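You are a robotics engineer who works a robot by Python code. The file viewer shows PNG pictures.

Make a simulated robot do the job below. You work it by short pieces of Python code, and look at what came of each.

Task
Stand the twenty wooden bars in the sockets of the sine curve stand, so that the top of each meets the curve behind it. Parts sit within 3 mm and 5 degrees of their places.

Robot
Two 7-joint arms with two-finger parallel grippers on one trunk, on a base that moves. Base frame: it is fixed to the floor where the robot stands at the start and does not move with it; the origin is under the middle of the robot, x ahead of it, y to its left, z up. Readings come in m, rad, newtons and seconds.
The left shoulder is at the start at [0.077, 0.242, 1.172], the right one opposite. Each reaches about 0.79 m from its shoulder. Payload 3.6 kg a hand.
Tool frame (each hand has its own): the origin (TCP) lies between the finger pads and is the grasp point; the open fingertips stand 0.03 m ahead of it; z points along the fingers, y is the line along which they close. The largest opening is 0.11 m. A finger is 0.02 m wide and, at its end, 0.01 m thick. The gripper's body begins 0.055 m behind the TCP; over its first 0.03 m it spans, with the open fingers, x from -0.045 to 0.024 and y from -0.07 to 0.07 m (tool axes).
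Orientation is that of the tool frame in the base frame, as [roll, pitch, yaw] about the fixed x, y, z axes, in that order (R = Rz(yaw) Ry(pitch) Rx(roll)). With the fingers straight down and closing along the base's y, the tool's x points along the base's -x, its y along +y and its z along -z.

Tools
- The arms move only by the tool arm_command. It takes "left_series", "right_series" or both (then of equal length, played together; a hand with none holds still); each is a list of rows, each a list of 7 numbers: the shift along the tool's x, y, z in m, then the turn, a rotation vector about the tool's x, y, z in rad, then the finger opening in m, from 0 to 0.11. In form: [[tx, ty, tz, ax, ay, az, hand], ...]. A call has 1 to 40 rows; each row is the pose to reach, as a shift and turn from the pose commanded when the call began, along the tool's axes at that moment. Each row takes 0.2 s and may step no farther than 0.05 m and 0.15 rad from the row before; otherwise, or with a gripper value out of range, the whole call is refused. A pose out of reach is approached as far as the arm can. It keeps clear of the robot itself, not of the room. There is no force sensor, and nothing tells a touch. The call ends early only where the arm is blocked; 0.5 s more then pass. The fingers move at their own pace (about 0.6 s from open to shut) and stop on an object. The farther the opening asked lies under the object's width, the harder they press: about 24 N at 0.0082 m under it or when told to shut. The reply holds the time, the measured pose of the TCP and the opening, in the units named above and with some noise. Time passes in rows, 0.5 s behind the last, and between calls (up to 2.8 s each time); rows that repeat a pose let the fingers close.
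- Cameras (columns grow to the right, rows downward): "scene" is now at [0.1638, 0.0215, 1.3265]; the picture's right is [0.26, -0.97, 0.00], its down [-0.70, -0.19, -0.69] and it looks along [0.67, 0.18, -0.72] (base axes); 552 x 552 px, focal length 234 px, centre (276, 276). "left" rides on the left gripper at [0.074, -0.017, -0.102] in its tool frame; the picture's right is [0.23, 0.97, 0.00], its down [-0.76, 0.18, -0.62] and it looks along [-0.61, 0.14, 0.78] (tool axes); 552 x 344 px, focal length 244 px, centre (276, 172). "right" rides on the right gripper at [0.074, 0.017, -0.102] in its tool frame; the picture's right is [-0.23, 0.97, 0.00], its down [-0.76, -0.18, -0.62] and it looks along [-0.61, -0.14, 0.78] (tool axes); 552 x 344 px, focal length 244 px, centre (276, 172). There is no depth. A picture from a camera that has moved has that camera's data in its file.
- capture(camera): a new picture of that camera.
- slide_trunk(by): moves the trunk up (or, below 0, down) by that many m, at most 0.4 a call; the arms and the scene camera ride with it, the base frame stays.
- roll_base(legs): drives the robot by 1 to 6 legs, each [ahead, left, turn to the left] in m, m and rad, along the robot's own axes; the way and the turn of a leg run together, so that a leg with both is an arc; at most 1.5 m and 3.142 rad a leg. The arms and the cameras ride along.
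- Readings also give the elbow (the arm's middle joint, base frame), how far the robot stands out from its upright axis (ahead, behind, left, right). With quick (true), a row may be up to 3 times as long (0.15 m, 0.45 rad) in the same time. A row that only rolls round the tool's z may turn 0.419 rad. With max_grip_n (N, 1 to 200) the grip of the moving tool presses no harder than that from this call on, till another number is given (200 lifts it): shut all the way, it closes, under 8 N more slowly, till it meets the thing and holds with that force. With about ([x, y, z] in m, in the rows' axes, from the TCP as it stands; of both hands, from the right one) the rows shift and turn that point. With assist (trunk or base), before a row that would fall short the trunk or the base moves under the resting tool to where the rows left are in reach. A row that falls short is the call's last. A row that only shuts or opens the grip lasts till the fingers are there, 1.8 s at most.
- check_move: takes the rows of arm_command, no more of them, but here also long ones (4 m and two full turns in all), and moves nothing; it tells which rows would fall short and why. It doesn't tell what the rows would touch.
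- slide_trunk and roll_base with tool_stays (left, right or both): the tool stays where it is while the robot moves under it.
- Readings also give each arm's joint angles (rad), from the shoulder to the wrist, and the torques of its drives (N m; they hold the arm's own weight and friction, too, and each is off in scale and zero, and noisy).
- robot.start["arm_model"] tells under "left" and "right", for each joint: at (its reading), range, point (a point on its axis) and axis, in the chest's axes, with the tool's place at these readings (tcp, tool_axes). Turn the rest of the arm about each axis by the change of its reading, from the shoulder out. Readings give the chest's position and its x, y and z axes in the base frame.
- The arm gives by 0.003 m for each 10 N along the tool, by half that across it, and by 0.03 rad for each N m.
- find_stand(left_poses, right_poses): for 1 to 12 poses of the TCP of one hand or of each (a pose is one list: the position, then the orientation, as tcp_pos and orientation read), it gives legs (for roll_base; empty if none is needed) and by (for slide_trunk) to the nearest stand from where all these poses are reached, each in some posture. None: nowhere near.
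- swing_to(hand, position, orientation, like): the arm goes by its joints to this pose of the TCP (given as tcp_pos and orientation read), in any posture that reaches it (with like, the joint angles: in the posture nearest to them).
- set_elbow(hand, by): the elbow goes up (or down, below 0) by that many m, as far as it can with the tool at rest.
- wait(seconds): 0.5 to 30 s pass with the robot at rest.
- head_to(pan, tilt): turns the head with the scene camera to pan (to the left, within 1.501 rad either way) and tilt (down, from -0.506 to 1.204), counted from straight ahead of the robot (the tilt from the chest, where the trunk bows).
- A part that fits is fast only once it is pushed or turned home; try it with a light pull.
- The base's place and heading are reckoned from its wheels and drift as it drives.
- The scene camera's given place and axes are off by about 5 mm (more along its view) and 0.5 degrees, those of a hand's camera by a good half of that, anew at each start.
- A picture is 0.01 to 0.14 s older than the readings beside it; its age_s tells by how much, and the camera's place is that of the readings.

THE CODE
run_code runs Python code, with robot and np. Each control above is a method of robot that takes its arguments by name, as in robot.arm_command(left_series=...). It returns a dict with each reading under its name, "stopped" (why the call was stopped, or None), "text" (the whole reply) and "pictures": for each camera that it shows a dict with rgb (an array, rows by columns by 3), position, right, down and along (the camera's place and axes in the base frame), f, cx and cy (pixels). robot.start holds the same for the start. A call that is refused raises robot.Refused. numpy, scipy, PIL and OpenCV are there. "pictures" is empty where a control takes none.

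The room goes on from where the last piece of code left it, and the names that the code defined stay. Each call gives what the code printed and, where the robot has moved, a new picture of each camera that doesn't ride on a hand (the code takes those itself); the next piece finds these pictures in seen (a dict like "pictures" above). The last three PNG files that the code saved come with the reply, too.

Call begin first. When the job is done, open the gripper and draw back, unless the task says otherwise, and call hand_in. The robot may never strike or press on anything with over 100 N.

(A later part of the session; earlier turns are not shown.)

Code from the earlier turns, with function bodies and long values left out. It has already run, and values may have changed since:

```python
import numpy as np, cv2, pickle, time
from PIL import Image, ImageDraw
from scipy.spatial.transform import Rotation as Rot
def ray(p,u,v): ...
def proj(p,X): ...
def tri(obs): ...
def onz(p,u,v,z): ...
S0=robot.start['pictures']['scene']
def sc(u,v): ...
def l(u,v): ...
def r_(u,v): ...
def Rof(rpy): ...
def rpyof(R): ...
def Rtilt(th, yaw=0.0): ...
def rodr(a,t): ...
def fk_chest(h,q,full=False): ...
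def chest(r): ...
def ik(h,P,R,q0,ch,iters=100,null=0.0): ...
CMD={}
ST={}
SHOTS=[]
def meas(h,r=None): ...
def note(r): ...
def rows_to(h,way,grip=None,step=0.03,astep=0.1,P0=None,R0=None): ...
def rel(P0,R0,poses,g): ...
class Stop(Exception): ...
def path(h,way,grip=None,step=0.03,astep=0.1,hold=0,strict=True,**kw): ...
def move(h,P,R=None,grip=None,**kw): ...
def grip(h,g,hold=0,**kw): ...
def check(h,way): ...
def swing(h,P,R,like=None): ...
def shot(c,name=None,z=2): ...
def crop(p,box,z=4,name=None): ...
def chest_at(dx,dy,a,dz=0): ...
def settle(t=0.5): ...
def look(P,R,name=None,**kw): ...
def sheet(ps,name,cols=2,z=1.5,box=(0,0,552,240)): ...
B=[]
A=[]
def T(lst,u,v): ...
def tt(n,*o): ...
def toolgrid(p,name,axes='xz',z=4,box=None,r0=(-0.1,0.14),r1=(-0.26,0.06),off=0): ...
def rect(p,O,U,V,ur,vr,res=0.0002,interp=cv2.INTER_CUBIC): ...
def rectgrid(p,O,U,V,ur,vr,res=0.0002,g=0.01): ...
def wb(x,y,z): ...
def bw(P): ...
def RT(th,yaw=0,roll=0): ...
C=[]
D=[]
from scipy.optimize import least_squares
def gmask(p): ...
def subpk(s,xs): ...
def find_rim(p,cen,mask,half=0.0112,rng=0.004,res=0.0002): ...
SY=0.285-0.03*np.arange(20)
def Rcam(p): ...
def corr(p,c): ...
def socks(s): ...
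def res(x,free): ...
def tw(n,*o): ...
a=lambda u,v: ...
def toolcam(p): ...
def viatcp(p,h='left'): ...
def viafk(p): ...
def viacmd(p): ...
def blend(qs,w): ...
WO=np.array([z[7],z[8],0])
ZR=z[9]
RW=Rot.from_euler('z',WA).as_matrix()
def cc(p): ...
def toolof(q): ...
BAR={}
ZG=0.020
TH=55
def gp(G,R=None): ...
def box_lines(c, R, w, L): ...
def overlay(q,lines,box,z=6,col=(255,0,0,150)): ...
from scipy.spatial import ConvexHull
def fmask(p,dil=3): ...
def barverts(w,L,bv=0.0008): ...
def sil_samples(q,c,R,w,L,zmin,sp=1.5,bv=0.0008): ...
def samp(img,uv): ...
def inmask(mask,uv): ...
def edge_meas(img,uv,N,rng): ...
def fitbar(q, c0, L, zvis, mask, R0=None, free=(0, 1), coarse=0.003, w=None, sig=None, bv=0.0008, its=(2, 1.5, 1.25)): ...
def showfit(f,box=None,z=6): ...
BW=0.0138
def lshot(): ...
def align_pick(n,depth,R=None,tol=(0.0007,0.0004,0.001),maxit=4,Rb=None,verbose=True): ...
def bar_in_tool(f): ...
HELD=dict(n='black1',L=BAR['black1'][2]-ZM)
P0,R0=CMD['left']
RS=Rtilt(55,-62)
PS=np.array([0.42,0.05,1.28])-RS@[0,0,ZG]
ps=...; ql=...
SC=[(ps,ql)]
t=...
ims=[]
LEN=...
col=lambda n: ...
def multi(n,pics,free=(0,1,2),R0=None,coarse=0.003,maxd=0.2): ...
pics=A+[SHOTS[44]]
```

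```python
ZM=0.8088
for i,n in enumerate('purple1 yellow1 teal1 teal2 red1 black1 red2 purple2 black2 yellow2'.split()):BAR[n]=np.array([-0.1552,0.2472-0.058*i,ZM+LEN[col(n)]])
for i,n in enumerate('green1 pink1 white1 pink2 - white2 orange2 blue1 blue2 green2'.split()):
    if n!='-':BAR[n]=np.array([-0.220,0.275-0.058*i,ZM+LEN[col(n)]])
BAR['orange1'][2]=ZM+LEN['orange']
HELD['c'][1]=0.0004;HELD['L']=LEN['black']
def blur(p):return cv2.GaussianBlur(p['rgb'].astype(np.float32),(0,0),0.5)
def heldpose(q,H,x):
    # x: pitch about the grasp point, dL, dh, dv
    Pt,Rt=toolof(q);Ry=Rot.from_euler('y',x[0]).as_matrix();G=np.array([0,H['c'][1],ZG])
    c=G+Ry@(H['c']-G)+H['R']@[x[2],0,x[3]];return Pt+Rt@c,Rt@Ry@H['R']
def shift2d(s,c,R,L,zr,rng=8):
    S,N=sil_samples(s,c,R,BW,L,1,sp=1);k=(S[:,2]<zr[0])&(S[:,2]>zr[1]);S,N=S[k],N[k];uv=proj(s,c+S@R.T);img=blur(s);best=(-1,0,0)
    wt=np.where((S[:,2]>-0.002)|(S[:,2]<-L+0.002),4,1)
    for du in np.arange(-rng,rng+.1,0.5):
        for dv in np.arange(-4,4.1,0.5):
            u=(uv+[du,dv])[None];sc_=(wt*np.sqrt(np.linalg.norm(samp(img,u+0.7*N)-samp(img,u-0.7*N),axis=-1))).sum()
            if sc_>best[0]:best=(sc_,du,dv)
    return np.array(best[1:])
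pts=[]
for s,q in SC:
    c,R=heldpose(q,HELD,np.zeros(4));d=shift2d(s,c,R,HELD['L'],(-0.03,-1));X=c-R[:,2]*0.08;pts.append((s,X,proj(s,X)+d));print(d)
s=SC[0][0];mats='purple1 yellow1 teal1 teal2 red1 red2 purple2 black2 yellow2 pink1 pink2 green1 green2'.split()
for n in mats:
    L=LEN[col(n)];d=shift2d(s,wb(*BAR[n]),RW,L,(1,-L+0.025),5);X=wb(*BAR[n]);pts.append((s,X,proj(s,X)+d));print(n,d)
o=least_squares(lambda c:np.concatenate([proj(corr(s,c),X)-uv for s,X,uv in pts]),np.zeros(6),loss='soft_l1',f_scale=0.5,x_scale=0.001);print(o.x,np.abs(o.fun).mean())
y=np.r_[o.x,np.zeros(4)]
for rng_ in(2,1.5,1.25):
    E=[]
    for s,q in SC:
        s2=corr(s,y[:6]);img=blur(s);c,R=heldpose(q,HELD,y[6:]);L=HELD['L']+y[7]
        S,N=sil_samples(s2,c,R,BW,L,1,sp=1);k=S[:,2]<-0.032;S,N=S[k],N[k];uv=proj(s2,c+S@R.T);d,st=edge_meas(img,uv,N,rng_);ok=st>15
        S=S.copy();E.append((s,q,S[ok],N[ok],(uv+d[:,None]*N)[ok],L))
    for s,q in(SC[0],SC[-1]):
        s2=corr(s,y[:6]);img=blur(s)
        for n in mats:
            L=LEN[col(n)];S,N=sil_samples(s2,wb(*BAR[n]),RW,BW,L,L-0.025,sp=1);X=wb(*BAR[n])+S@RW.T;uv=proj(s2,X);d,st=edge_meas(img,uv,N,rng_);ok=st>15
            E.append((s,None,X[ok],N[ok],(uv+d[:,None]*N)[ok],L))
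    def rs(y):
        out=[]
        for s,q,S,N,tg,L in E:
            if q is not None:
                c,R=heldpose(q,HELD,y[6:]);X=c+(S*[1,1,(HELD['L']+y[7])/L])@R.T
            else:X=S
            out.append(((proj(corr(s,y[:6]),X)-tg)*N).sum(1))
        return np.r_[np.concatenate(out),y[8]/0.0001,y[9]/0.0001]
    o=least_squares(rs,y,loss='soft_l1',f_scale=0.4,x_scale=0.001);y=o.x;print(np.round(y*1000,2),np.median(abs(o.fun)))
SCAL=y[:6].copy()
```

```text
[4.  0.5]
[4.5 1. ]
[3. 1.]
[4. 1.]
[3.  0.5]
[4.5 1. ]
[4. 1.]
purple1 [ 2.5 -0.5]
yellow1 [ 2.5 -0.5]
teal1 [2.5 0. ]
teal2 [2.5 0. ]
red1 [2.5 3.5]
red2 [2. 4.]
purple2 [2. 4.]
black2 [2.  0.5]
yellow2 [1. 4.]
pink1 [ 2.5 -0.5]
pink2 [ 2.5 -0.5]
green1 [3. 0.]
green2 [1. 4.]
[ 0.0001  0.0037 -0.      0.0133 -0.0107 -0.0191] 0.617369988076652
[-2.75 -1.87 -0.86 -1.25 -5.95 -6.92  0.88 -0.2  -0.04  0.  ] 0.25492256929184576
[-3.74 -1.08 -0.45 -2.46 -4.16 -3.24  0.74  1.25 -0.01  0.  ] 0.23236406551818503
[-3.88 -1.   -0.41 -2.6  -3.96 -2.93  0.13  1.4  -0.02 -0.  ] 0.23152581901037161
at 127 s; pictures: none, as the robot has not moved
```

```python
for k in LEN:LEN[k]+=0.001
ZM=0.8078;HELD['L']=LEN['black']
def inhand(s,q,H,show=None):
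    s2=corr(s,SCAL);img=blur(s);x=np.zeros(4)
    # coarse over pitch
    best=-1
    for a_ in np.arange(-0.1,0.1,0.004):
        c,R=heldpose(q,H,[a_,0,0,0]);S,N=sil_samples(s2,c,R,BW,H['L'],1,sp=1);k=S[:,2]<-H['hid'];u=proj(s2,c+S[k]@R.T)[None]
        sc_=np.sqrt(np.linalg.norm(samp(img,u+0.7*N[k])-samp(img,u-0.7*N[k]),axis=-1)).mean()
        if sc_>best:best=sc_;x[0]=a_
    for rng_ in(2,1.5,1.25):
        c,R=heldpose(q,H,x);L=H['L']+x[1];S,N=sil_samples(s2,c,R,BW,L,1,sp=1);k=S[:,2]<-H['hid'];S,N=S[k],N[k]
        uv=proj(s2,c+S@R.T);d,st=edge_meas(img,uv,N,rng_);ok=st>10;S,N,tg=S[ok],N[ok],(uv+d[:,None]*N)[ok]
        def rs(y):
            c,R=heldpose(q,H,np.r_[y[:3],0]);return np.r_[((proj(s2,c+(S*[1+y[3],1+y[3],(H['L']+y[1])/L])@R.T)-tg)*N).sum(1),y[2]/0.002,y[1]/0.01]
        o=least_squares(rs,np.r_[x[:3],0],loss='soft_l1',f_scale=0.4,x_scale=0.001);x[:3]=o.x[:3]
    c,R=heldpose(q,H,x)
    f=dict(q=s2,c=c,R=R,w=BW,L=H['L']+x[1],bv=0.0008,tg=tg);uv=proj(s2,c)
    return x,np.median(abs(o.fun)),len(S),showfit(f,(int(uv[0]-35),int(uv[1]-10),int(uv[0]+25),int(uv[1]+115)),5)
HELD['hid']=0.032;ims=[]
for s,q in SC:
    x,mad,n_,im=inhand(s,q,HELD);print(np.round(x*1000,2),round(mad,2),n_);ims.append(im)
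Image.fromarray(np.hstack(ims[:5])).save('z.png')
# curve level: purple line in pictures
cv=[]
for p in B+C+D:
    q=cc(p);m=fmask(p);img=p['rgb'].astype(np.float32);ys=np.arange(-0.29,0.29,0.005)
    X=np.array([wb(0.0285,y,0.940+0.05*np.sin(2*np.pi*y/0.6)) for y in ys]);X2=np.array([wb(0.0285,y+1e-4,0.940+0.05*np.sin(2*np.pi*(y+1e-4)/0.6)) for y in ys])
    uv=proj(q,X);t=proj(q,X2)-uv;N=np.c_[t[:,1],-t[:,0]];N/=np.linalg.norm(N,axis=1)[:,None]
    ts=np.arange(-4,4.01,0.25);g=samp(img,uv[:,None]+ts[None,:,None]*N[:,None])[...,1];i=g.argmin(1)
    ok=~inmask(m,uv)&(i>1)&(i<len(ts)-2)&(np.linalg.norm(X-q['position'],axis=1)<0.35)
    cv.append((q,ys[ok],N[ok],(uv+ts[i][:,None]*N)[ok]))
def rs(v): return np.concatenate([((proj(q,WO+np.c_[v[0]+0*ys,ys,v[1]+v[2]*np.sin(2*np.pi*(ys-v[3])/0.6)+v[4]*ys]@RW.T)-tg)*N).sum(1) for q,ys,N,tg in cv if len(ys)])
o=least_squares(rs,[0.0285,0.94,0.05,0,0],loss='cauchy',f_scale=0.5,x_scale=0.001);print('curve',o.x*1000,np.median(abs(o.fun)));ZC=o.x[1]
```

```text
[-1.04  0.32  0.36  0.  ] 0.12 105
[3.39 0.49 0.51 0.  ] 0.11 111
[ 2.99  0.93 -0.79  0.  ] 0.09 99
[ 1.26  0.85 -0.31  0.  ] 0.11 101
[-1.25 -0.12 -0.82  0.  ] 0.11 73
[0. 0. 0. 0.] 0.25 125
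[ 0.  0. -0.  0.] 0.25 106
curve [ 29.6749 937.7522  49.7079   0.2956   0.044 ] 0.2990961519012317
at 127 s; pictures: z.png
```

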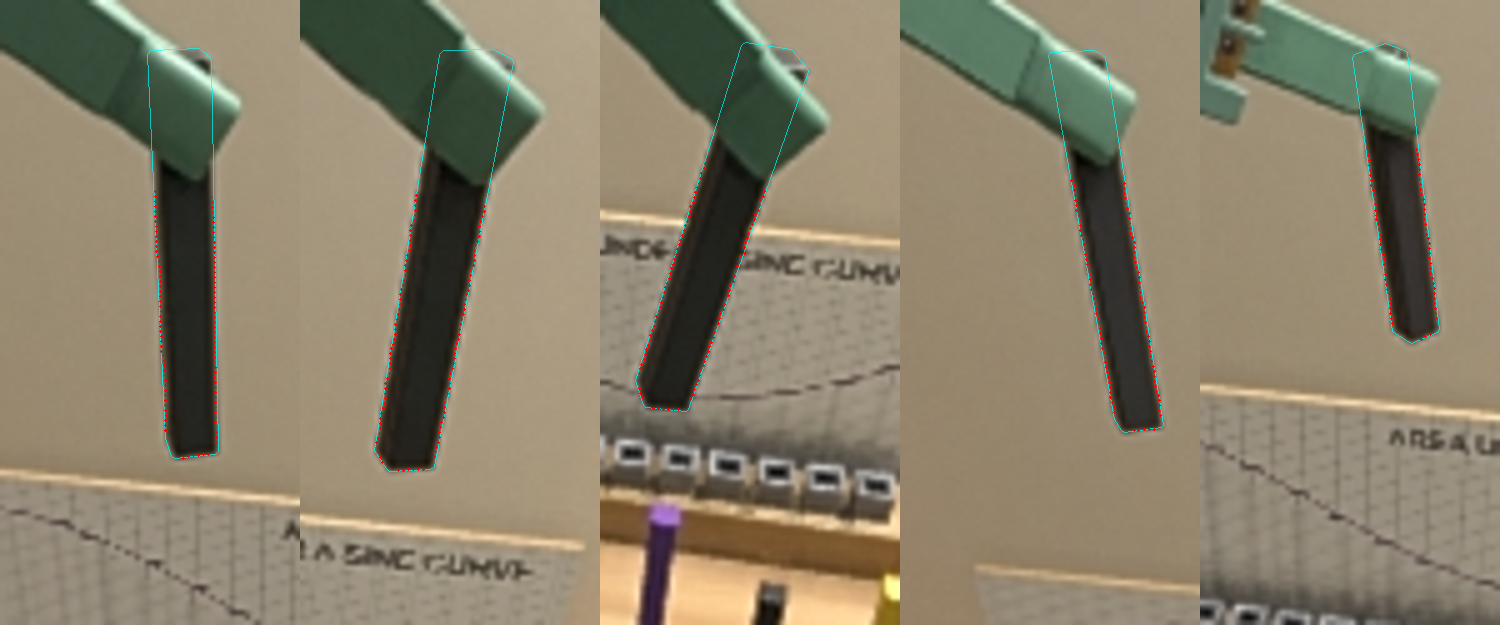

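```python
import scipy.optimize as so
def least_squares(fn,x0,args=(),**kw):
    x0=np.array(x0,float);o=so.least_squares(lambda d:fn(x0+d,*args),np.zeros(len(x0)),**kw);o.x=o.x+x0;return o
for s,q in SC[-2:]: print(np.round(inhand(s,q,HELD)[0]*1000,2))
PLACED={}
def bottom_t(H): return H['c']-H['R'][:,2]*H['L']
def scene_mask(p,q,H=None):
    m=fmask(p)
    def add(X):
        if ((X-q['position'])@q['along']).min()<0.02:return
        uv=proj(q,X)-0.5;cv2.fillConvexPoly(m,np.round(uv[ConvexHull(uv).vertices]*16).astype(np.int32),1,shift=4)
    if H:
        Pt,Rt=toolof(q);add(Pt+(H['c']+barverts(0.016,H['L'])@H['R'].T)@Rt.T)
    for k,n in PLACED.items():
        L=LEN[col(n)];add(wb(0,SY[k],ZF+L)+barverts(0.016,L-0.015)@RW.T)
    return m
ZF=0.843
def rim_offset(p,q,k,H):
    m=scene_mask(p,q,H);o=[]
    for j in range(max(0,k-5),min(20,k+6)):
        if j in PLACED:continue
        f=find_rim(q,wb(0,SY[j],ZR),m,half=0.0113,rng=0.003)
        if f:o.append((bw(f[0])-[0,SY[j],ZR])[:2])
    return np.array(o)
def place_pose(k,zb,H):
    # tool pose which stands the held bar upright with its foot at height zb over socket k
    R=RW@H['R'].T;return wb(0,SY[k],zb)-R@bottom_t(H),R
def foot(q,H):
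    Pt,Rt=toolof(q);return bw(Pt+Rt@bottom_t(H)),Rot.from_matrix(RW.T@Rt@H['R']).as_rotvec()
def align_place(k,zb,H,tol=0.0006,maxit=5):
    for it in range(maxit):
        p,q=lshot();o=rim_offset(p,q,k,H);off=np.median(o,0) if len(o)>=2 else np.zeros(2)
        b,er=foot(q,H);e=np.r_[off[0],SY[k]+off[1],zb]-b
        print(' hover: rims',len(o),np.round(off*1000,2),'err',np.round(e*1000,2),'rot',np.round(er*1000,1))
        if np.abs(e).max()>0.006 or np.abs(off).max()>0.002:print('large error');raise Stop()
        if (np.abs(e[:2])<tol).all() and np.abs(er).max()<0.008 or it==maxit-1:break
        P0,R0=CMD['left'];B0=P0+R0@bottom_t(H)
        R1=Rot.from_rotvec(-0.6*RW@er).as_matrix()@R0 if np.abs(er).max()>0.005 else R0
        move('left',B0+0.8*RW@e-R1@bottom_t(H),R1);settle()
    return p,q,e,off
k=9
P,R=place_pose(k,ZR+0.006,HELD)
way=[(wb(-0.09,SY[k],1.16),R,0.04),(P+[0,0,0.10],R,0.03),(P+[0,0,0.02],R,0.02),(P,R,0.01)]
t=check('left',way);print(t)
if 'every' in t:
    path('left',way,astep=0.13);settle()
    p,q,e,off=align_place(k,ZR+0.006,HELD)
    Pt,Rt=toolof(q)
    overlay(q,box_lines(Pt+Rt@HELD['c'],Rt@HELD['R'],0.014,HELD['L'])+[l for j in range(6,13) for l in box_lines(wb(0,SY[j],ZR),RW,0.0226,0)[:4]],(150,90,400,230),6).save('z.png')
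```

```text
[ 3.31  0.39 -0.11  0.  ]
[ 0.58  0.55 -0.06  0.  ]
every row is in reach
 hover: rims 6 [-0.49 -0.08] err [ 0.49 -0.22  0.38] rot [-1.8 -0.8  1.5]
at 131 s; pictures: scene, z.png
```

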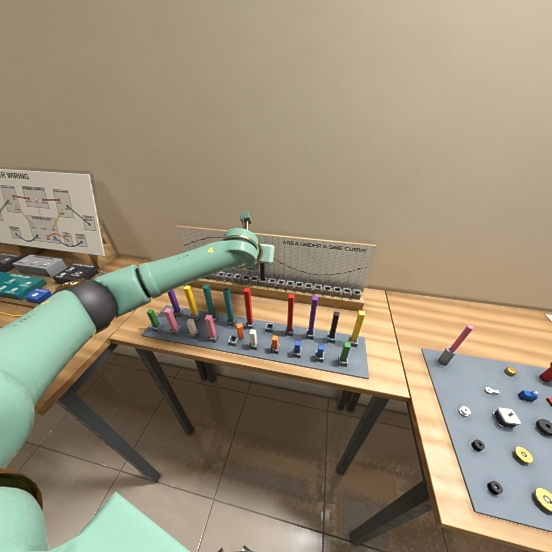

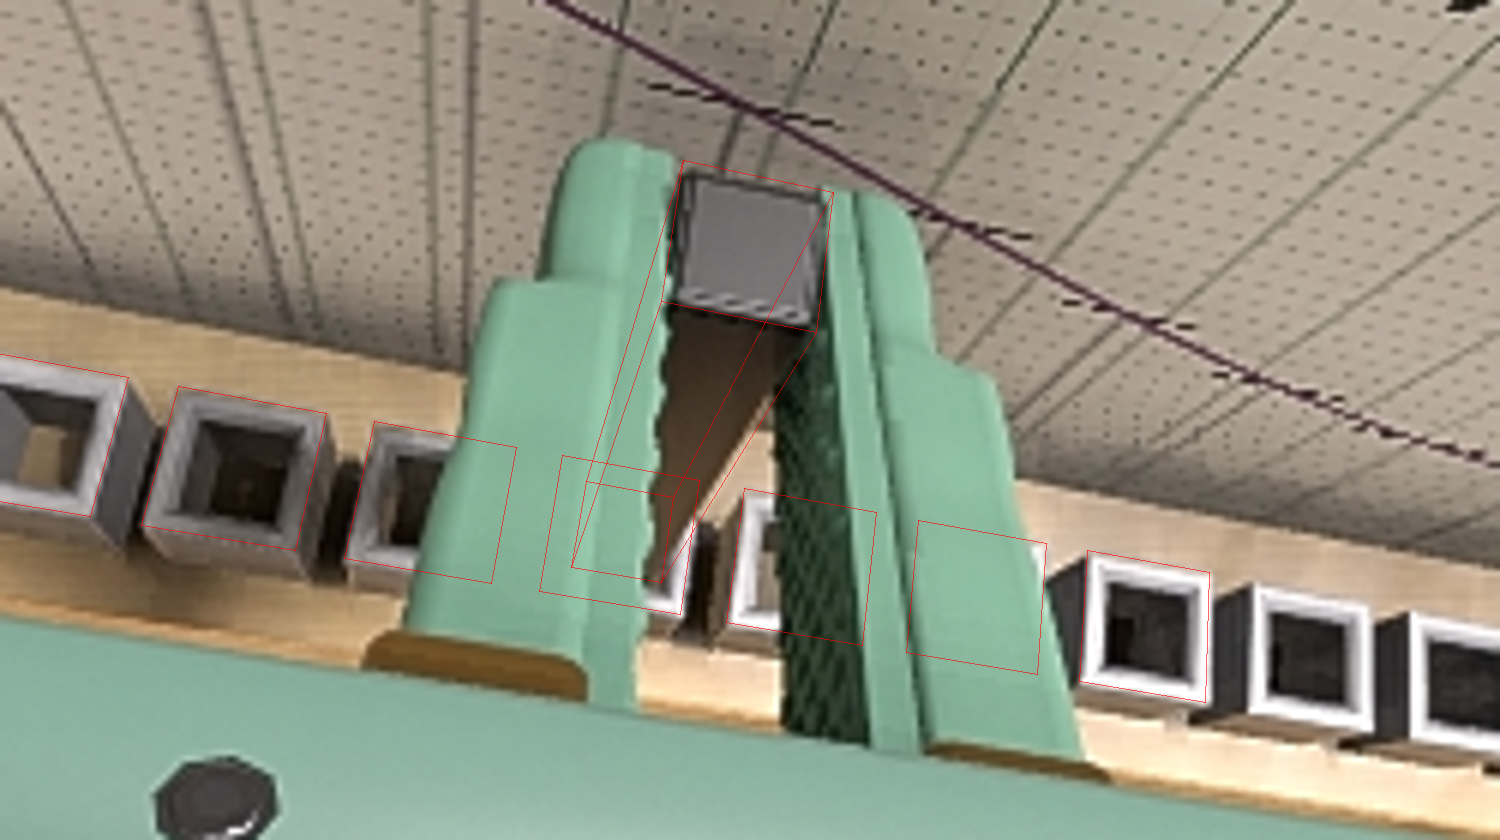

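```python
def lower(k,H,z_from,z_to,steps=(0.011,),lim=0.0022):
    P0,R0=CMD['left'];zs=[z_from-s for s in steps]+[z_to];out=[]
    for z in zs:
        move('left',P0+[0,0,z-z_from],step=0.0025,hold=1);p,q=lshot();b,er=foot(q,H);out.append(q)
        print(' foot',np.round((b-[0,SY[k],z])*1000,2),'at z %.4f'%z,'rot',np.round(er*1000,1),'grip',ST['r']['left_gripper_width'])
        if b[2]-z>lim and z!=z_to:
            print('held up');move('left',P0,step=0.004);raise Stop()
    return out
b,_=foot(q,HELD)
qs=lower(k,HELD,b[2],0.8455)
Image.fromarray(np.hstack([np.array(crop(x,(230,105,320,215),6)) for x in [q]+qs])).save('z.png')
```

```text
foot [-0.07  0.02  1.49] at z 0.8572 rot [-3.3  0.7  2.4] grip 0.013
 foot [-0.56 -0.    0.66] at z 0.8455 rot [-2.2 -1.4  0.5] grip 0.013
at 134 s; pictures: scene, z.png
```

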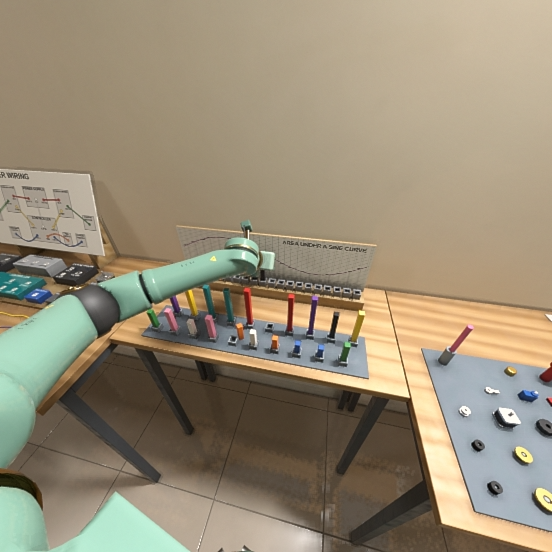

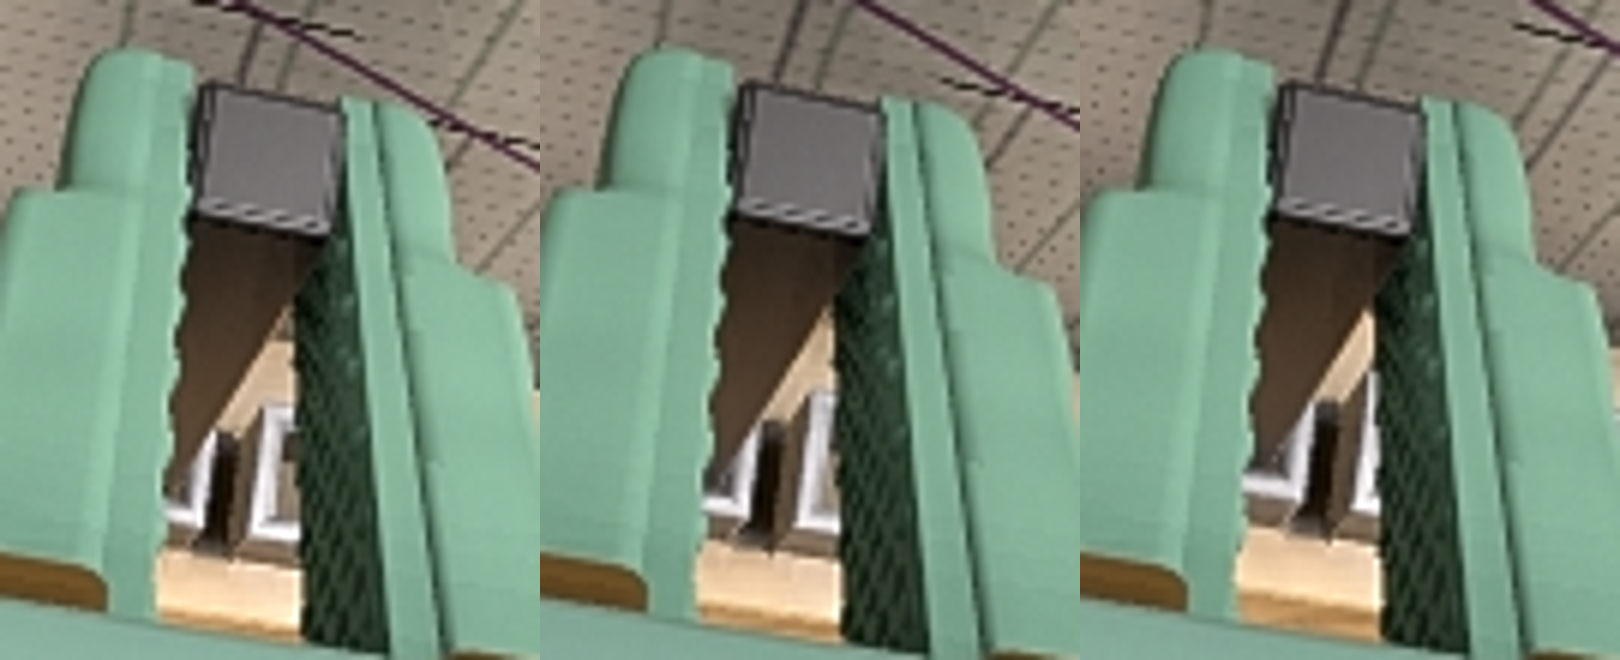

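```python
P0,R0=CMD['left'];qs=[]
for i in range(1,5):
    move('left',P0-[0,0,0.0015*i],hold=1);p,q=lshot();b,er=foot(q,HELD);qs.append(q);zc=0.8455-0.0015*i
    print('%.4f'%zc,np.round(b*1000,2),np.round(er*1000,1),ST['r']['left_joint torques'])
    if b[2]-zc>0.0024:break
Image.fromarray(np.hstack([np.array(crop(x,(240,105,310,215),6)) for x in qs])).save('z.png')
```

```text
0.8440 [ -0.33  15.85 844.04] [-2.6  1.   0.9] [11.94, 2.62, 5.68, 2.29, -0.8, 0.2, -0.02]
0.8425 [ -0.28  14.77 843.25] [-2.6  1.2  1.2] [12.11, 2.8, 5.77, 2.14, -0.68, 0.02, -0.08]
0.8410 [  0.45  14.83 842.25] [ 0.4 -0.8  1.8] [11.53, 1.98, 5.27, 2.39, -0.58, 0.49, 0.06]
0.8395 [ -0.    14.37 842.21] [ 0.6 -1.6  1.1] [10.87, 2.1, 4.79, 2.29, -0.01, 0.3, 0.04]
at 136 s; pictures: scene, z.png
```

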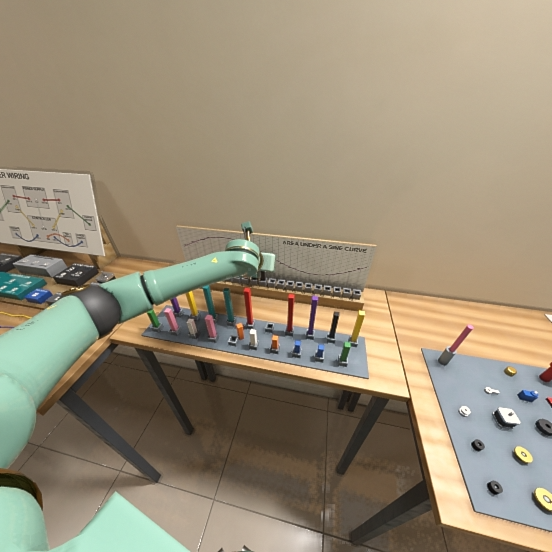

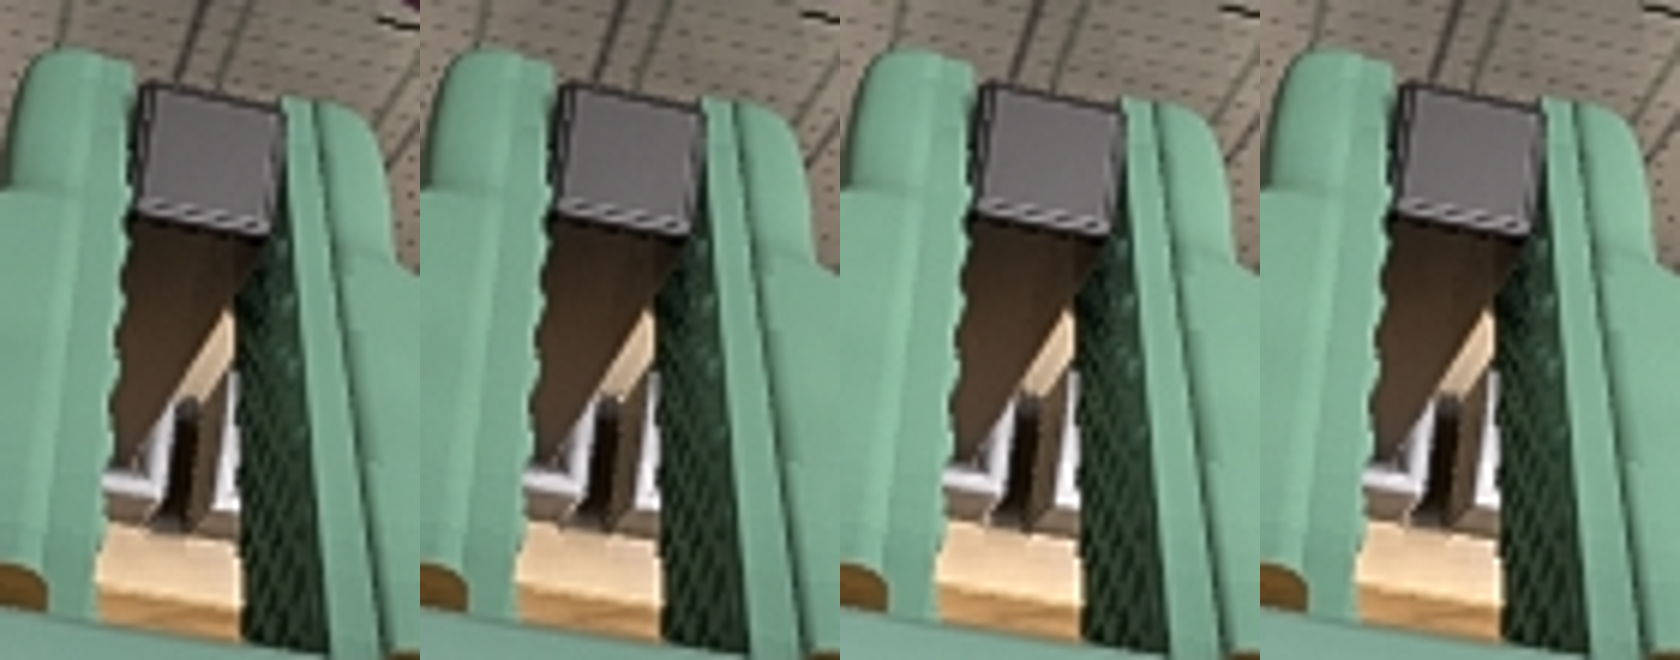

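```python
ZF=0.8425
def release(k,n,g=0.019):
    grip('left',g,hold=2);gw=ST['r']['left_gripper_width'];p1,q1=lshot()
    P0,R0=CMD['left']
    path('left',[(P0+RW@[-0.012,0,0.016],None,0.007),(P0+RW@[-0.02,0,0.035],None,0.012)]);PLACED[k]=n
    grip('left',0.04);p,q=lshot();L=LEN[col(n)]
    f=fitbar(q,wb(0,SY[k],ZF+L),L,min(0.04,L-0.024),fmask(p),coarse=0.004)
    print(' released',gw,n,'socket',k+1,'top off',np.round(f['x'][:2]*1000,1),f['n'],round(f['mad'],2));return q1,f
P0,R0=CMD['left'];move('left',P0+[0,0,0.002])
q1,f=release(9,'black1')
Image.fromarray(np.hstack([np.array(crop(q1,(230,105,320,205),6)),showfit(f)])).save('z.png')
```

```text
released 0.0188 black1 socket 10 top off [-0.3 -0.2] 41 0.17
at 140 s; pictures: scene, z.png
```

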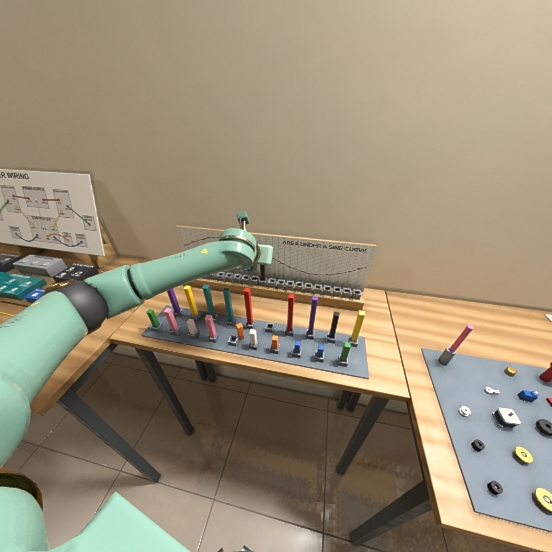

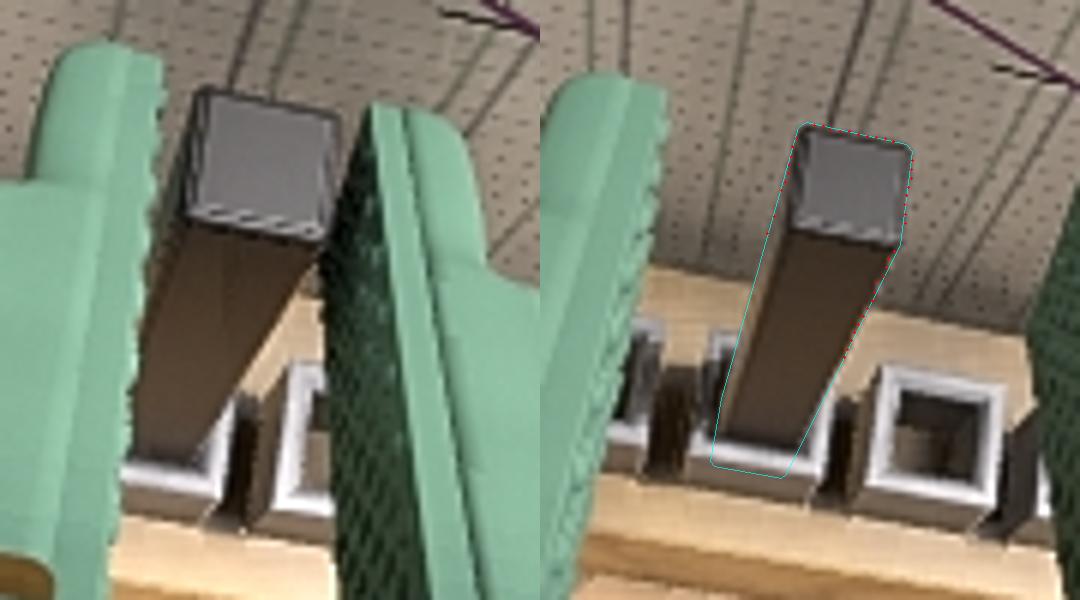

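```python
def Gnow():
    P0,R0=CMD['left'];return bw(P0+R0@[0,0,ZG])
def safe_path(way,**kw):
    t=check('left',way)
    if 'every row is in reach' not in t: print(t);raise Stop()
    return path('left',way,**kw)
IMS=[]
def pick(n,depth=0.012,zt=1.04,R=None,Rb=None,g=0.04):
    global HELD
    R=RT(TH) if R is None else R
    G=Gnow();b=BAR[n];L=LEN[col(n)];way=[]
    if G[2]<zt-0.002 or G[0]>-0.05: way.append(gp([min(G[0],-0.06),G[1],max(zt,G[2])]))
    if b[0]<-0.18: way+=[gp([-0.15,b[1],min(zt,1.0)]),gp([b[0],b[1],b[2]+0.06],R)]
    else: way.append(gp([b[0],b[1],zt],R))
    way.append(gp([b[0],b[1],b[2]+0.025],R)+(0.02,))
    safe_path(way,grip=g,step=0.04)
    p,q=lshot();f=fitbar(q,wb(*b),L,min(L-0.02,0.06),fmask(p),R0=Rb);print(n,'pre',np.round(f['x'][:2]*1000,1),f['n'],round(f['mad'],2))
    if np.abs(f['x'][:2]).max()>0.002 or f['mad']>0.4:
        Image.fromarray(showfit(f)).save('z.png');print('unexpected');raise Stop()
    safe_path([gp([b[0],b[1],b[2]-depth],R)+(0.012,)]);settle()
    f,e=align_pick(n,depth,R=R,Rb=Rb)
    if abs(e[1])>0.001 or abs(e[0])>0.0015: print('not aligned');raise Stop()
    H=dict(n=n,L=L,hid=depth+0.02);H['c'],Rm=bar_in_tool(f);H['c'][1]=0.0004
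    u=Rm[:,2].copy();u[1]=0;u/=np.linalg.norm(u);y=np.array([0,-1.,0]);H['R']=np.c_[np.cross(y,u),y,u];HELD=H
    grip('left',0.019,hold=1);grip('left',0.0,hold=2);w=ST['r']['left_gripper_width']
    if not 0.0115<w<0.0145: print('grip width',w);raise Stop()
    P0,R0=CMD['left']
    path('left',[(P0+[0,0,0.02],None,0.005),(P0+[0,0,0.04],None,0.01)]);p,q=lshot()
    print(' held',w,ST['r']['left_gripper_width'],np.round(H['c']*1000,1))
    IMS.append(np.array(overlay(toolcam(p),box_lines(H['c'],H['R'],0.014,L),(240,105,310,209),6,(255,0,0,90)))[:624])
def inspect(zfoot=0.975):
    H=HELD;G=Gnow();zt=zfoot+H['L']-0.008
    way=[gp([max(G[0],-0.155) if zfoot<0.95 else G[0],G[1],zt])]
    if zt<1.1:way.append(gp([-0.13,G[1]*0.7,1.12]))
    way.append((PS,RS));safe_path(way,step=0.04,astep=0.13);settle()
    s=shot('scene');p,q=lshot();x,mad,n_,im=inhand(s,q,H);IMS.append(im[:624])
    print(' inhand pitch mrad, dL, dh',np.round(x[:3]*1000,1),round(mad,2),n_)
    if abs(x[0])>0.04 or abs(x[1])>0.0025 or abs(x[2])>0.002 or mad>0.4: save();print('unexpected');raise Stop()
    a_=x[0] if abs(x[0])>0.005 else x[0]/2
    Ry=Rot.from_euler('y',a_).as_matrix();Gt=np.array([0,H['c'][1],ZG]);H['c']=Gt+Ry@(H['c']-Gt);H['R']=Ry@H['R']
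def place(k):
    H=HELD;P,R=place_pose(k,ZR+0.006,H)
    safe_path([(wb(-0.10,SY[k],1.17),R,0.04),(P+[0,0,0.10],R,0.03),(P+[0,0,0.02],R,0.02),(P,R,0.01)],astep=0.13);settle()
    p,q,e,off=align_place(k,ZR+0.006,H)
    if np.abs(e[:2]).max()>0.0012: print('not aligned');raise Stop()
    qs=lower(k,H,foot(q,H)[0][2],ZF-0.0005,steps=(0.012,0.020),lim=0.0025)
    IMS.append(np.array(crop(qs[-1],(240,105,310,209),6)))
    if foot(qs[-1],H)[0][2]>ZF+0.002: save();print('not seated');raise Stop()
    q1,f=release(k,H['n']);uv=proj(f['q'],f['c']);IMS.append(showfit(f,(int(uv[0]-45),int(uv[1]-30),int(uv[0]+25),int(uv[1]+74))))
def save(name='z.png',z=1.0):
    if not IMS:return
    rows=[np.hstack(IMS[i:i+4]) for i in range(0,len(IMS),4)];w=max(r.shape[1] for r in rows)
    im=Image.fromarray(np.vstack([np.pad(r,((0,0),(0,w-r.shape[1]),(0,0))) for r in rows]));im.resize((int(im.width*z),int(im.height*z)),Image.LANCZOS).save(name);IMS.clear()
print('sign corner',onz(S0,103,225,0.81),'pen',onz(SHOTS[9],417,304,0.81))
pick('black2');inspect();save()
```

```text
sign corner [0.7268 0.8594 0.81  ] pen [ 0.5607 -0.3863  0.81  ]
black2 pre [-0.9  0.2] 50 0.16
black2 bar [-155.5 -217.2  911.6] err [-0.17 -0.01  0.11] rot [ 0.7 -2.  -1.2] 71 0.15
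 held 0.0128 0.0128 [ 9.8  0.4 12.9]
 inhand pitch mrad, dL, dh [5.1 1.4 0.3] 0.14 107
at 153 s; pictures: scene, z.png
```

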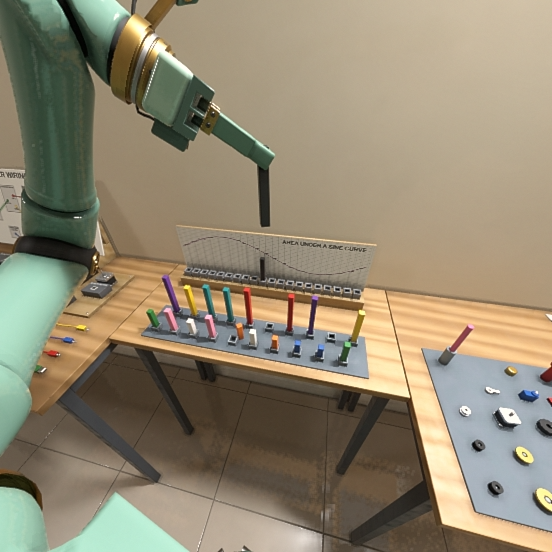

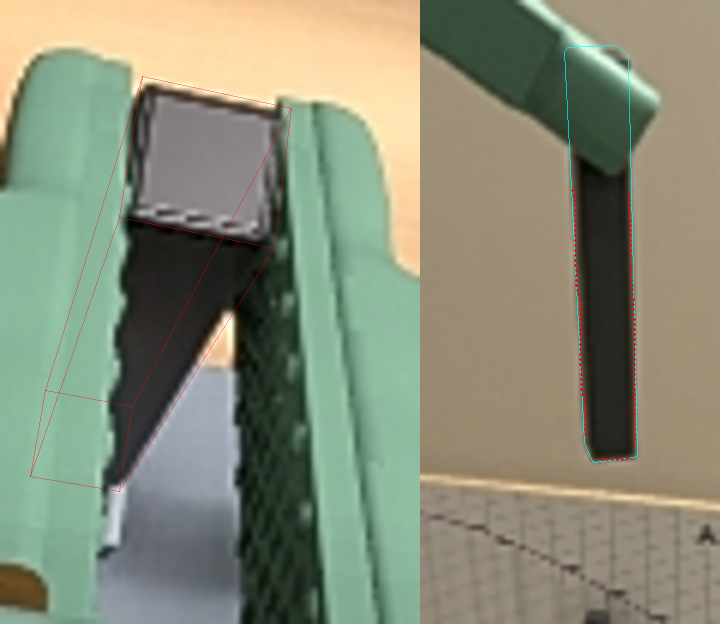

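```python
print(ST['r']['left_elbow'],ST['r']['left_joint angles'])
place(0);save();print(ST['r']['left_elbow'],ST['r']['left_joint angles'])
```

```text
[0.3113, 0.338, 1.1463] [1.51, 0.803, -0.323, 2.03, 2.384, -2.07, -2.197]
 hover: rims 2 [-0.32 -0.07] err [0.32 0.02 0.02] rot [ 0.6 -1.8 -4.9]
 foot [0.31 0.28 1.02] at z 0.8566 rot [ 1.7  0.4 -4.7] grip 0.0128
 foot [-1.09  0.66  0.71] at z 0.8486 rot [ 3.6 -2.1 -3.3] grip 0.0128
 foot [-0.    0.19  0.21] at z 0.8420 rot [ 2.2 -2.4 -3.3] grip 0.0128
 released 0.0189 black2 socket 1 top off [-1.6  0.1] 39 0.17
[0.2051, 0.3764, 1.0086] [0.611, 0.88, 0.047, 1.386, 1.087, -1.15, -2.8]
at 165 s; pictures: scene, z.png
```

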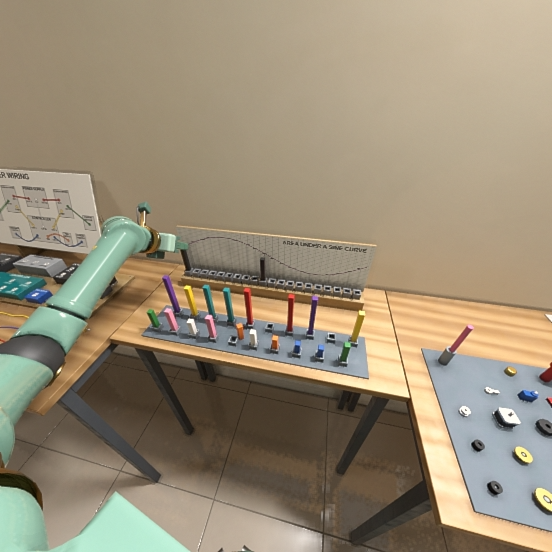

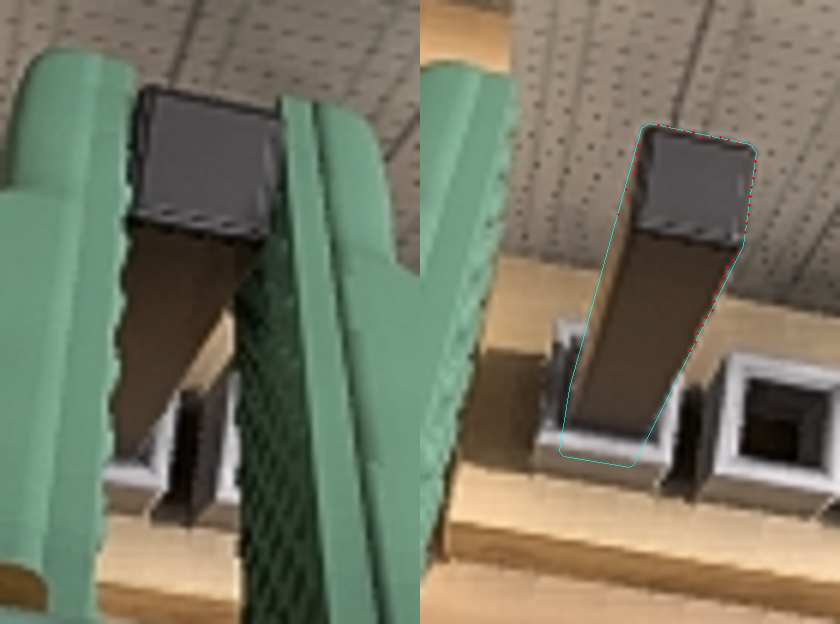

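```python
def elbow_nom(q3=-1.15):
    r=ST['r'];c,C_=chest(r);q=np.array(r['left_joint angles']);P,R=fk_chest('left',q);idx=[0,1,3,4,5,6];z0=(c+C_@fk_chest('left',q,True)[2][3])[2]
    for t in np.linspace(q[2],q3,12):
        q[2]=t
        for it in range(6):
            p,Rt,pts,axs=fk_chest('left',q,True);e=np.r_[P-p,0.3*Rot.from_matrix(R@Rt.T).as_rotvec()];J=np.r_[np.cross(axs,p-pts).T,0.3*axs.T][:,idx]
            q[idx]+=np.linalg.solve(J.T@J+1e-6*np.eye(6),J.T@e)
    return (c+C_@fk_chest('left',q,True)[2][3])[2]-z0,q
def fix_elbow():
    dz,q=elbow_nom()
    if dz>0.02:
        r=note(robot.set_elbow(hand='left',by=float(min(dz,0.2))))
        print(' elbow',round(dz,3),r['stopped'],r['left_elbow'],r['left_joint angles'],np.round((meas('left')[0]-CMD['left'][0])*1000,1))
safe_path([gp([-0.08,0.285,1.05])])
fix_elbow()
safe_path([gp([-0.10,0.25,1.05])]);print(meas('left')[0]-CMD['left'][0],ST['r']['left_joint angles'])
```

```text
elbow 0.134 None [0.1367, 0.4608, 1.1589] [0.367, 1.534, -0.162, 1.71, 1.323, -0.864, -2.367] [ 0.6 -0.2  1. ]
[ 0.0007 -0.0002 -0.0011] [0.323, 1.67, -0.237, 1.874, 1.187, -0.799, -2.093]
at 169 s; pictures: scene
```

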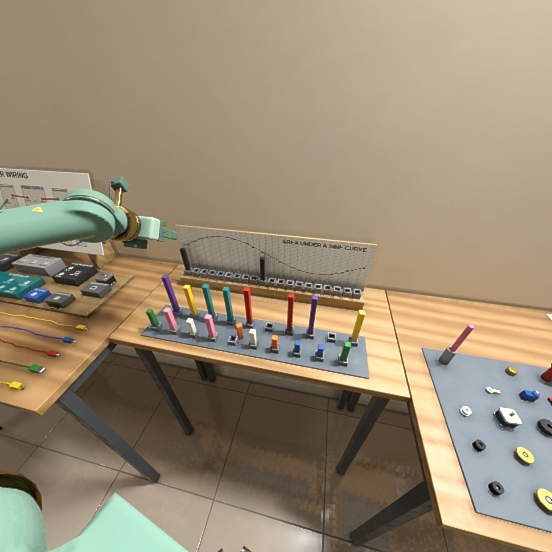

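```python
def home():
    G=Gnow();way=[]
    if G[2]<1.04 or G[0]>-0.05: way.append(gp([min(G[0],-0.06),G[1],max(1.05,G[2])]))
    way.append(gp([-0.12,0.0,1.07]));safe_path(way,step=0.04);fix_elbow()
home();print(ST['r']['left_elbow'],ST['r']['left_joint angles'])
pick('yellow1');inspect();print(ST['r']['left_elbow'],ST['r']['left_joint angles']);save()
```

```text
elbow 0.092 None [0.2818, 0.3754, 1.1207] [1.422, 0.99, -1.133, 2.128, 1.173, -1.815, -1.351] [ 0.7 -2.  -0.9]
[0.2818, 0.3754, 1.1207] [1.422, 0.99, -1.133, 2.128, 1.173, -1.815, -1.351]
yellow1 pre [-0.1 -0.8] 49 0.17
yellow1 bar [-155.1  189.4  926.5] err [-0.24  0.45  0.05] rot [-4.4 -1.6  1.3] 71 0.13
yellow1 bar [-155.3  189.5  926.5] err [-0.68  0.4   0.41] rot [ 5.4 -0.3  1. ] 71 0.14
yellow1 bar [-155.8  189.9  926.5] err [ 0.28 -0.39 -1.6 ] rot [4.4 0.3 0.9] 71 0.12
yellow1 bar [-155.2  189.1  926.5] err [ 0.68 -0.22  0.49] rot [-4.7 -2.1  1. ] 71 0.16
 held 0.0128 0.0128 [10.6  0.4 13.4]
 inhand pitch mrad, dL, dh [ 4.2  1.4 -1.1] 0.11 127
[0.2623, 0.395, 1.1995] [1.784, 1.068, -0.749, 2.026, 2.37, -1.637, -2.475]
at 188 s; pictures: scene, z.png
```

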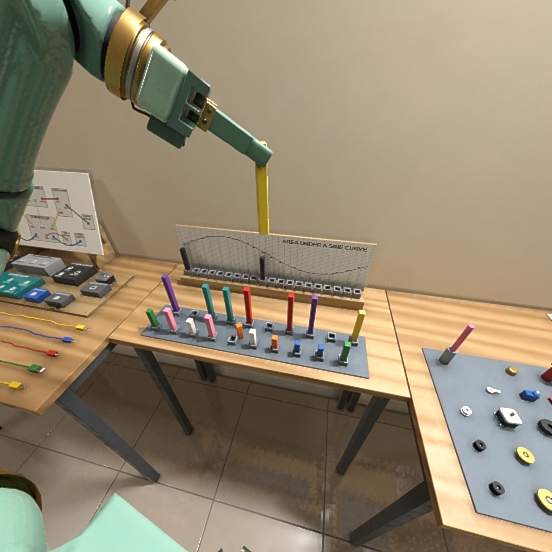

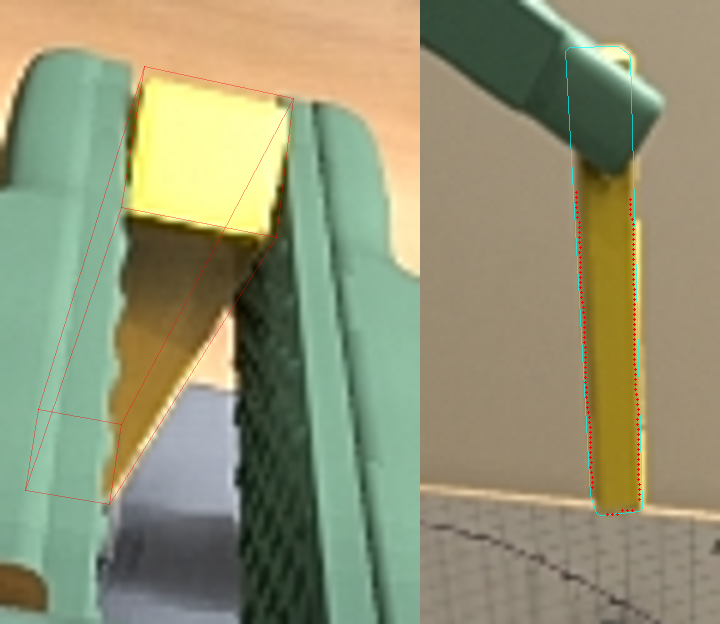

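```python
def align_pick(n,depth,R=None,tol=(0.0009,0.0006,0.0012),maxit=5,Rb=None):
    R=RT(TH) if R is None else R
    b=BAR[n];L=b[2]-ZM
    for it in range(maxit):
        p,q=lshot();f=fitbar(q,wb(*b),L,min(L-0.02,0.06),fmask(p),R0=Rb)
        Pt,Rt=toolof(q);G=Pt+Rt@[0,0.0004,ZG]
        e=(f['c']-[0,0,depth]-G)@RW;er=Rot.from_matrix(R@Rt.T).as_rotvec()
        print(' grasp err',np.round(e*1000,1),'rot',np.round(er@RW*1000,1),f['n'],round(f['mad'],2))
        if (np.abs(e)<tol).all() and np.abs(er).max()<0.008 or it==maxit-1:break
        if np.abs(e).max()>0.006: print('large error');raise Stop()
        P0,R0=CMD['left'];G0=P0+R0@[0,0,ZG]
        R1=Rot.from_rotvec(0.4*er).as_matrix()@R0 if np.abs(er).max()>0.006 else R0
        move('left',G0+0.7*RW@e-R1@[0,0,ZG],R1);settle()
    return f,e
place(1);home();save()
```

```text
hover: rims 2 [0.35 0.01] err [-0.21 -1.73 -1.1 ] rot [3.8 3.4 2.1]
 hover: rims 2 [-0.34 -0.02] err [0.71 0.06 0.24] rot [3.6 3.2 2.4]
 hover: rims 2 [-0.5   0.13] err [0.15 0.35 0.14] rot [3.5 3.6 2.3]
 foot [ 0.47 -0.62 -0.44] at z 0.8565 rot [4.  0.3 2.6] grip 0.0128
 foot [-0.02 -0.22 -0.  ] at z 0.8485 rot [1.4 3.  2.7] grip 0.0128
 foot [-0.68 -0.72  0.11] at z 0.8420 rot [3.7 1.5 2.7] grip 0.0128
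 released 0.0189 yellow1 socket 2 top off [-0.6 -0.7] 40 0.21
at 205 s; pictures: scene, z.png
```

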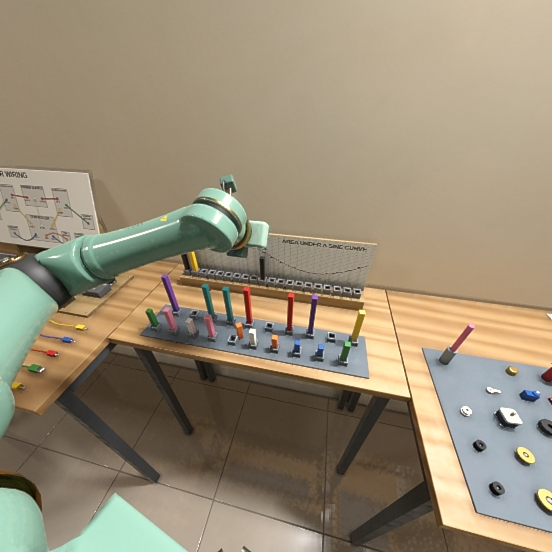

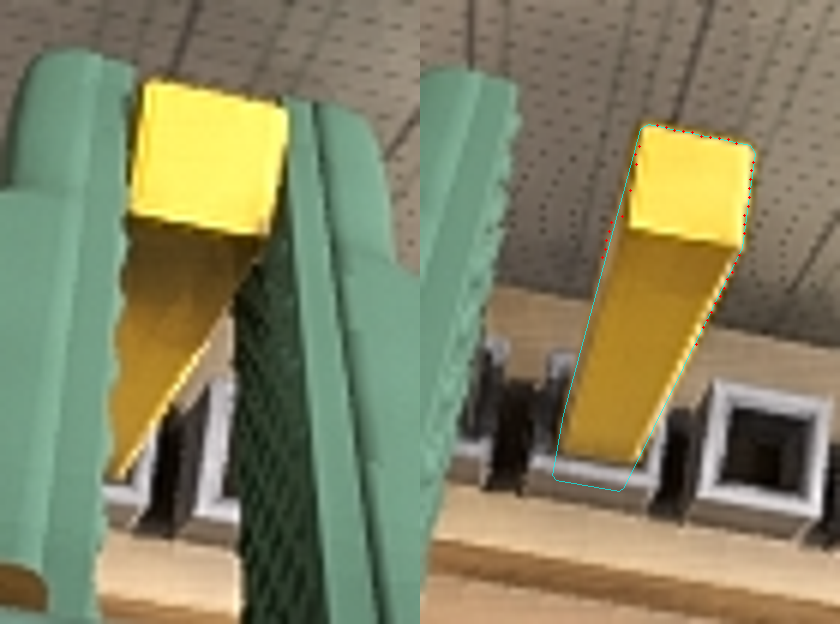

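```python
def cycle(n,k,depth=0.012,zfoot=0.975):
    pick(n,depth);inspect(zfoot);place(k);home()
cycle('yellow2',8);save()
```

```text
yellow2 pre [-0.6  0.2] 49 0.28
 grasp err [ 0.5  0.5 -0.7] rot [-0.4 -2.4  1.9] 70 0.24
 held 0.0131 0.0131 [ 9.6  0.4 13.9]
 inhand pitch mrad, dL, dh [-2.   2.4 -0.6] 0.11 124
 hover: rims 5 [ 0.35 -0.09] err [ 0.18 -0.06 -0.05] rot [0.2 5.9 1.2]
 foot [-0.33  0.03  0.38] at z 0.8567 rot [-0.2  4.7  1.4] grip 0.0131
 foot [-0.93  0.39 -0.01] at z 0.8487 rot [2.5 1.3 1.2] grip 0.0131
 foot [-0.66 -0.24 -0.06] at z 0.8420 rot [1.  4.7 0.3] grip 0.0131
 released 0.0191 yellow2 socket 9 top off [-0.4 -0.5] 40 0.23
 elbow 0.082 None [0.2786, 0.3765, 1.1243] [1.422, 0.99, -1.131, 2.128, 1.178, -1.817, -1.347] [ 0.5 -1.5 -1.6]
at 231 s; pictures: scene, z.png
```

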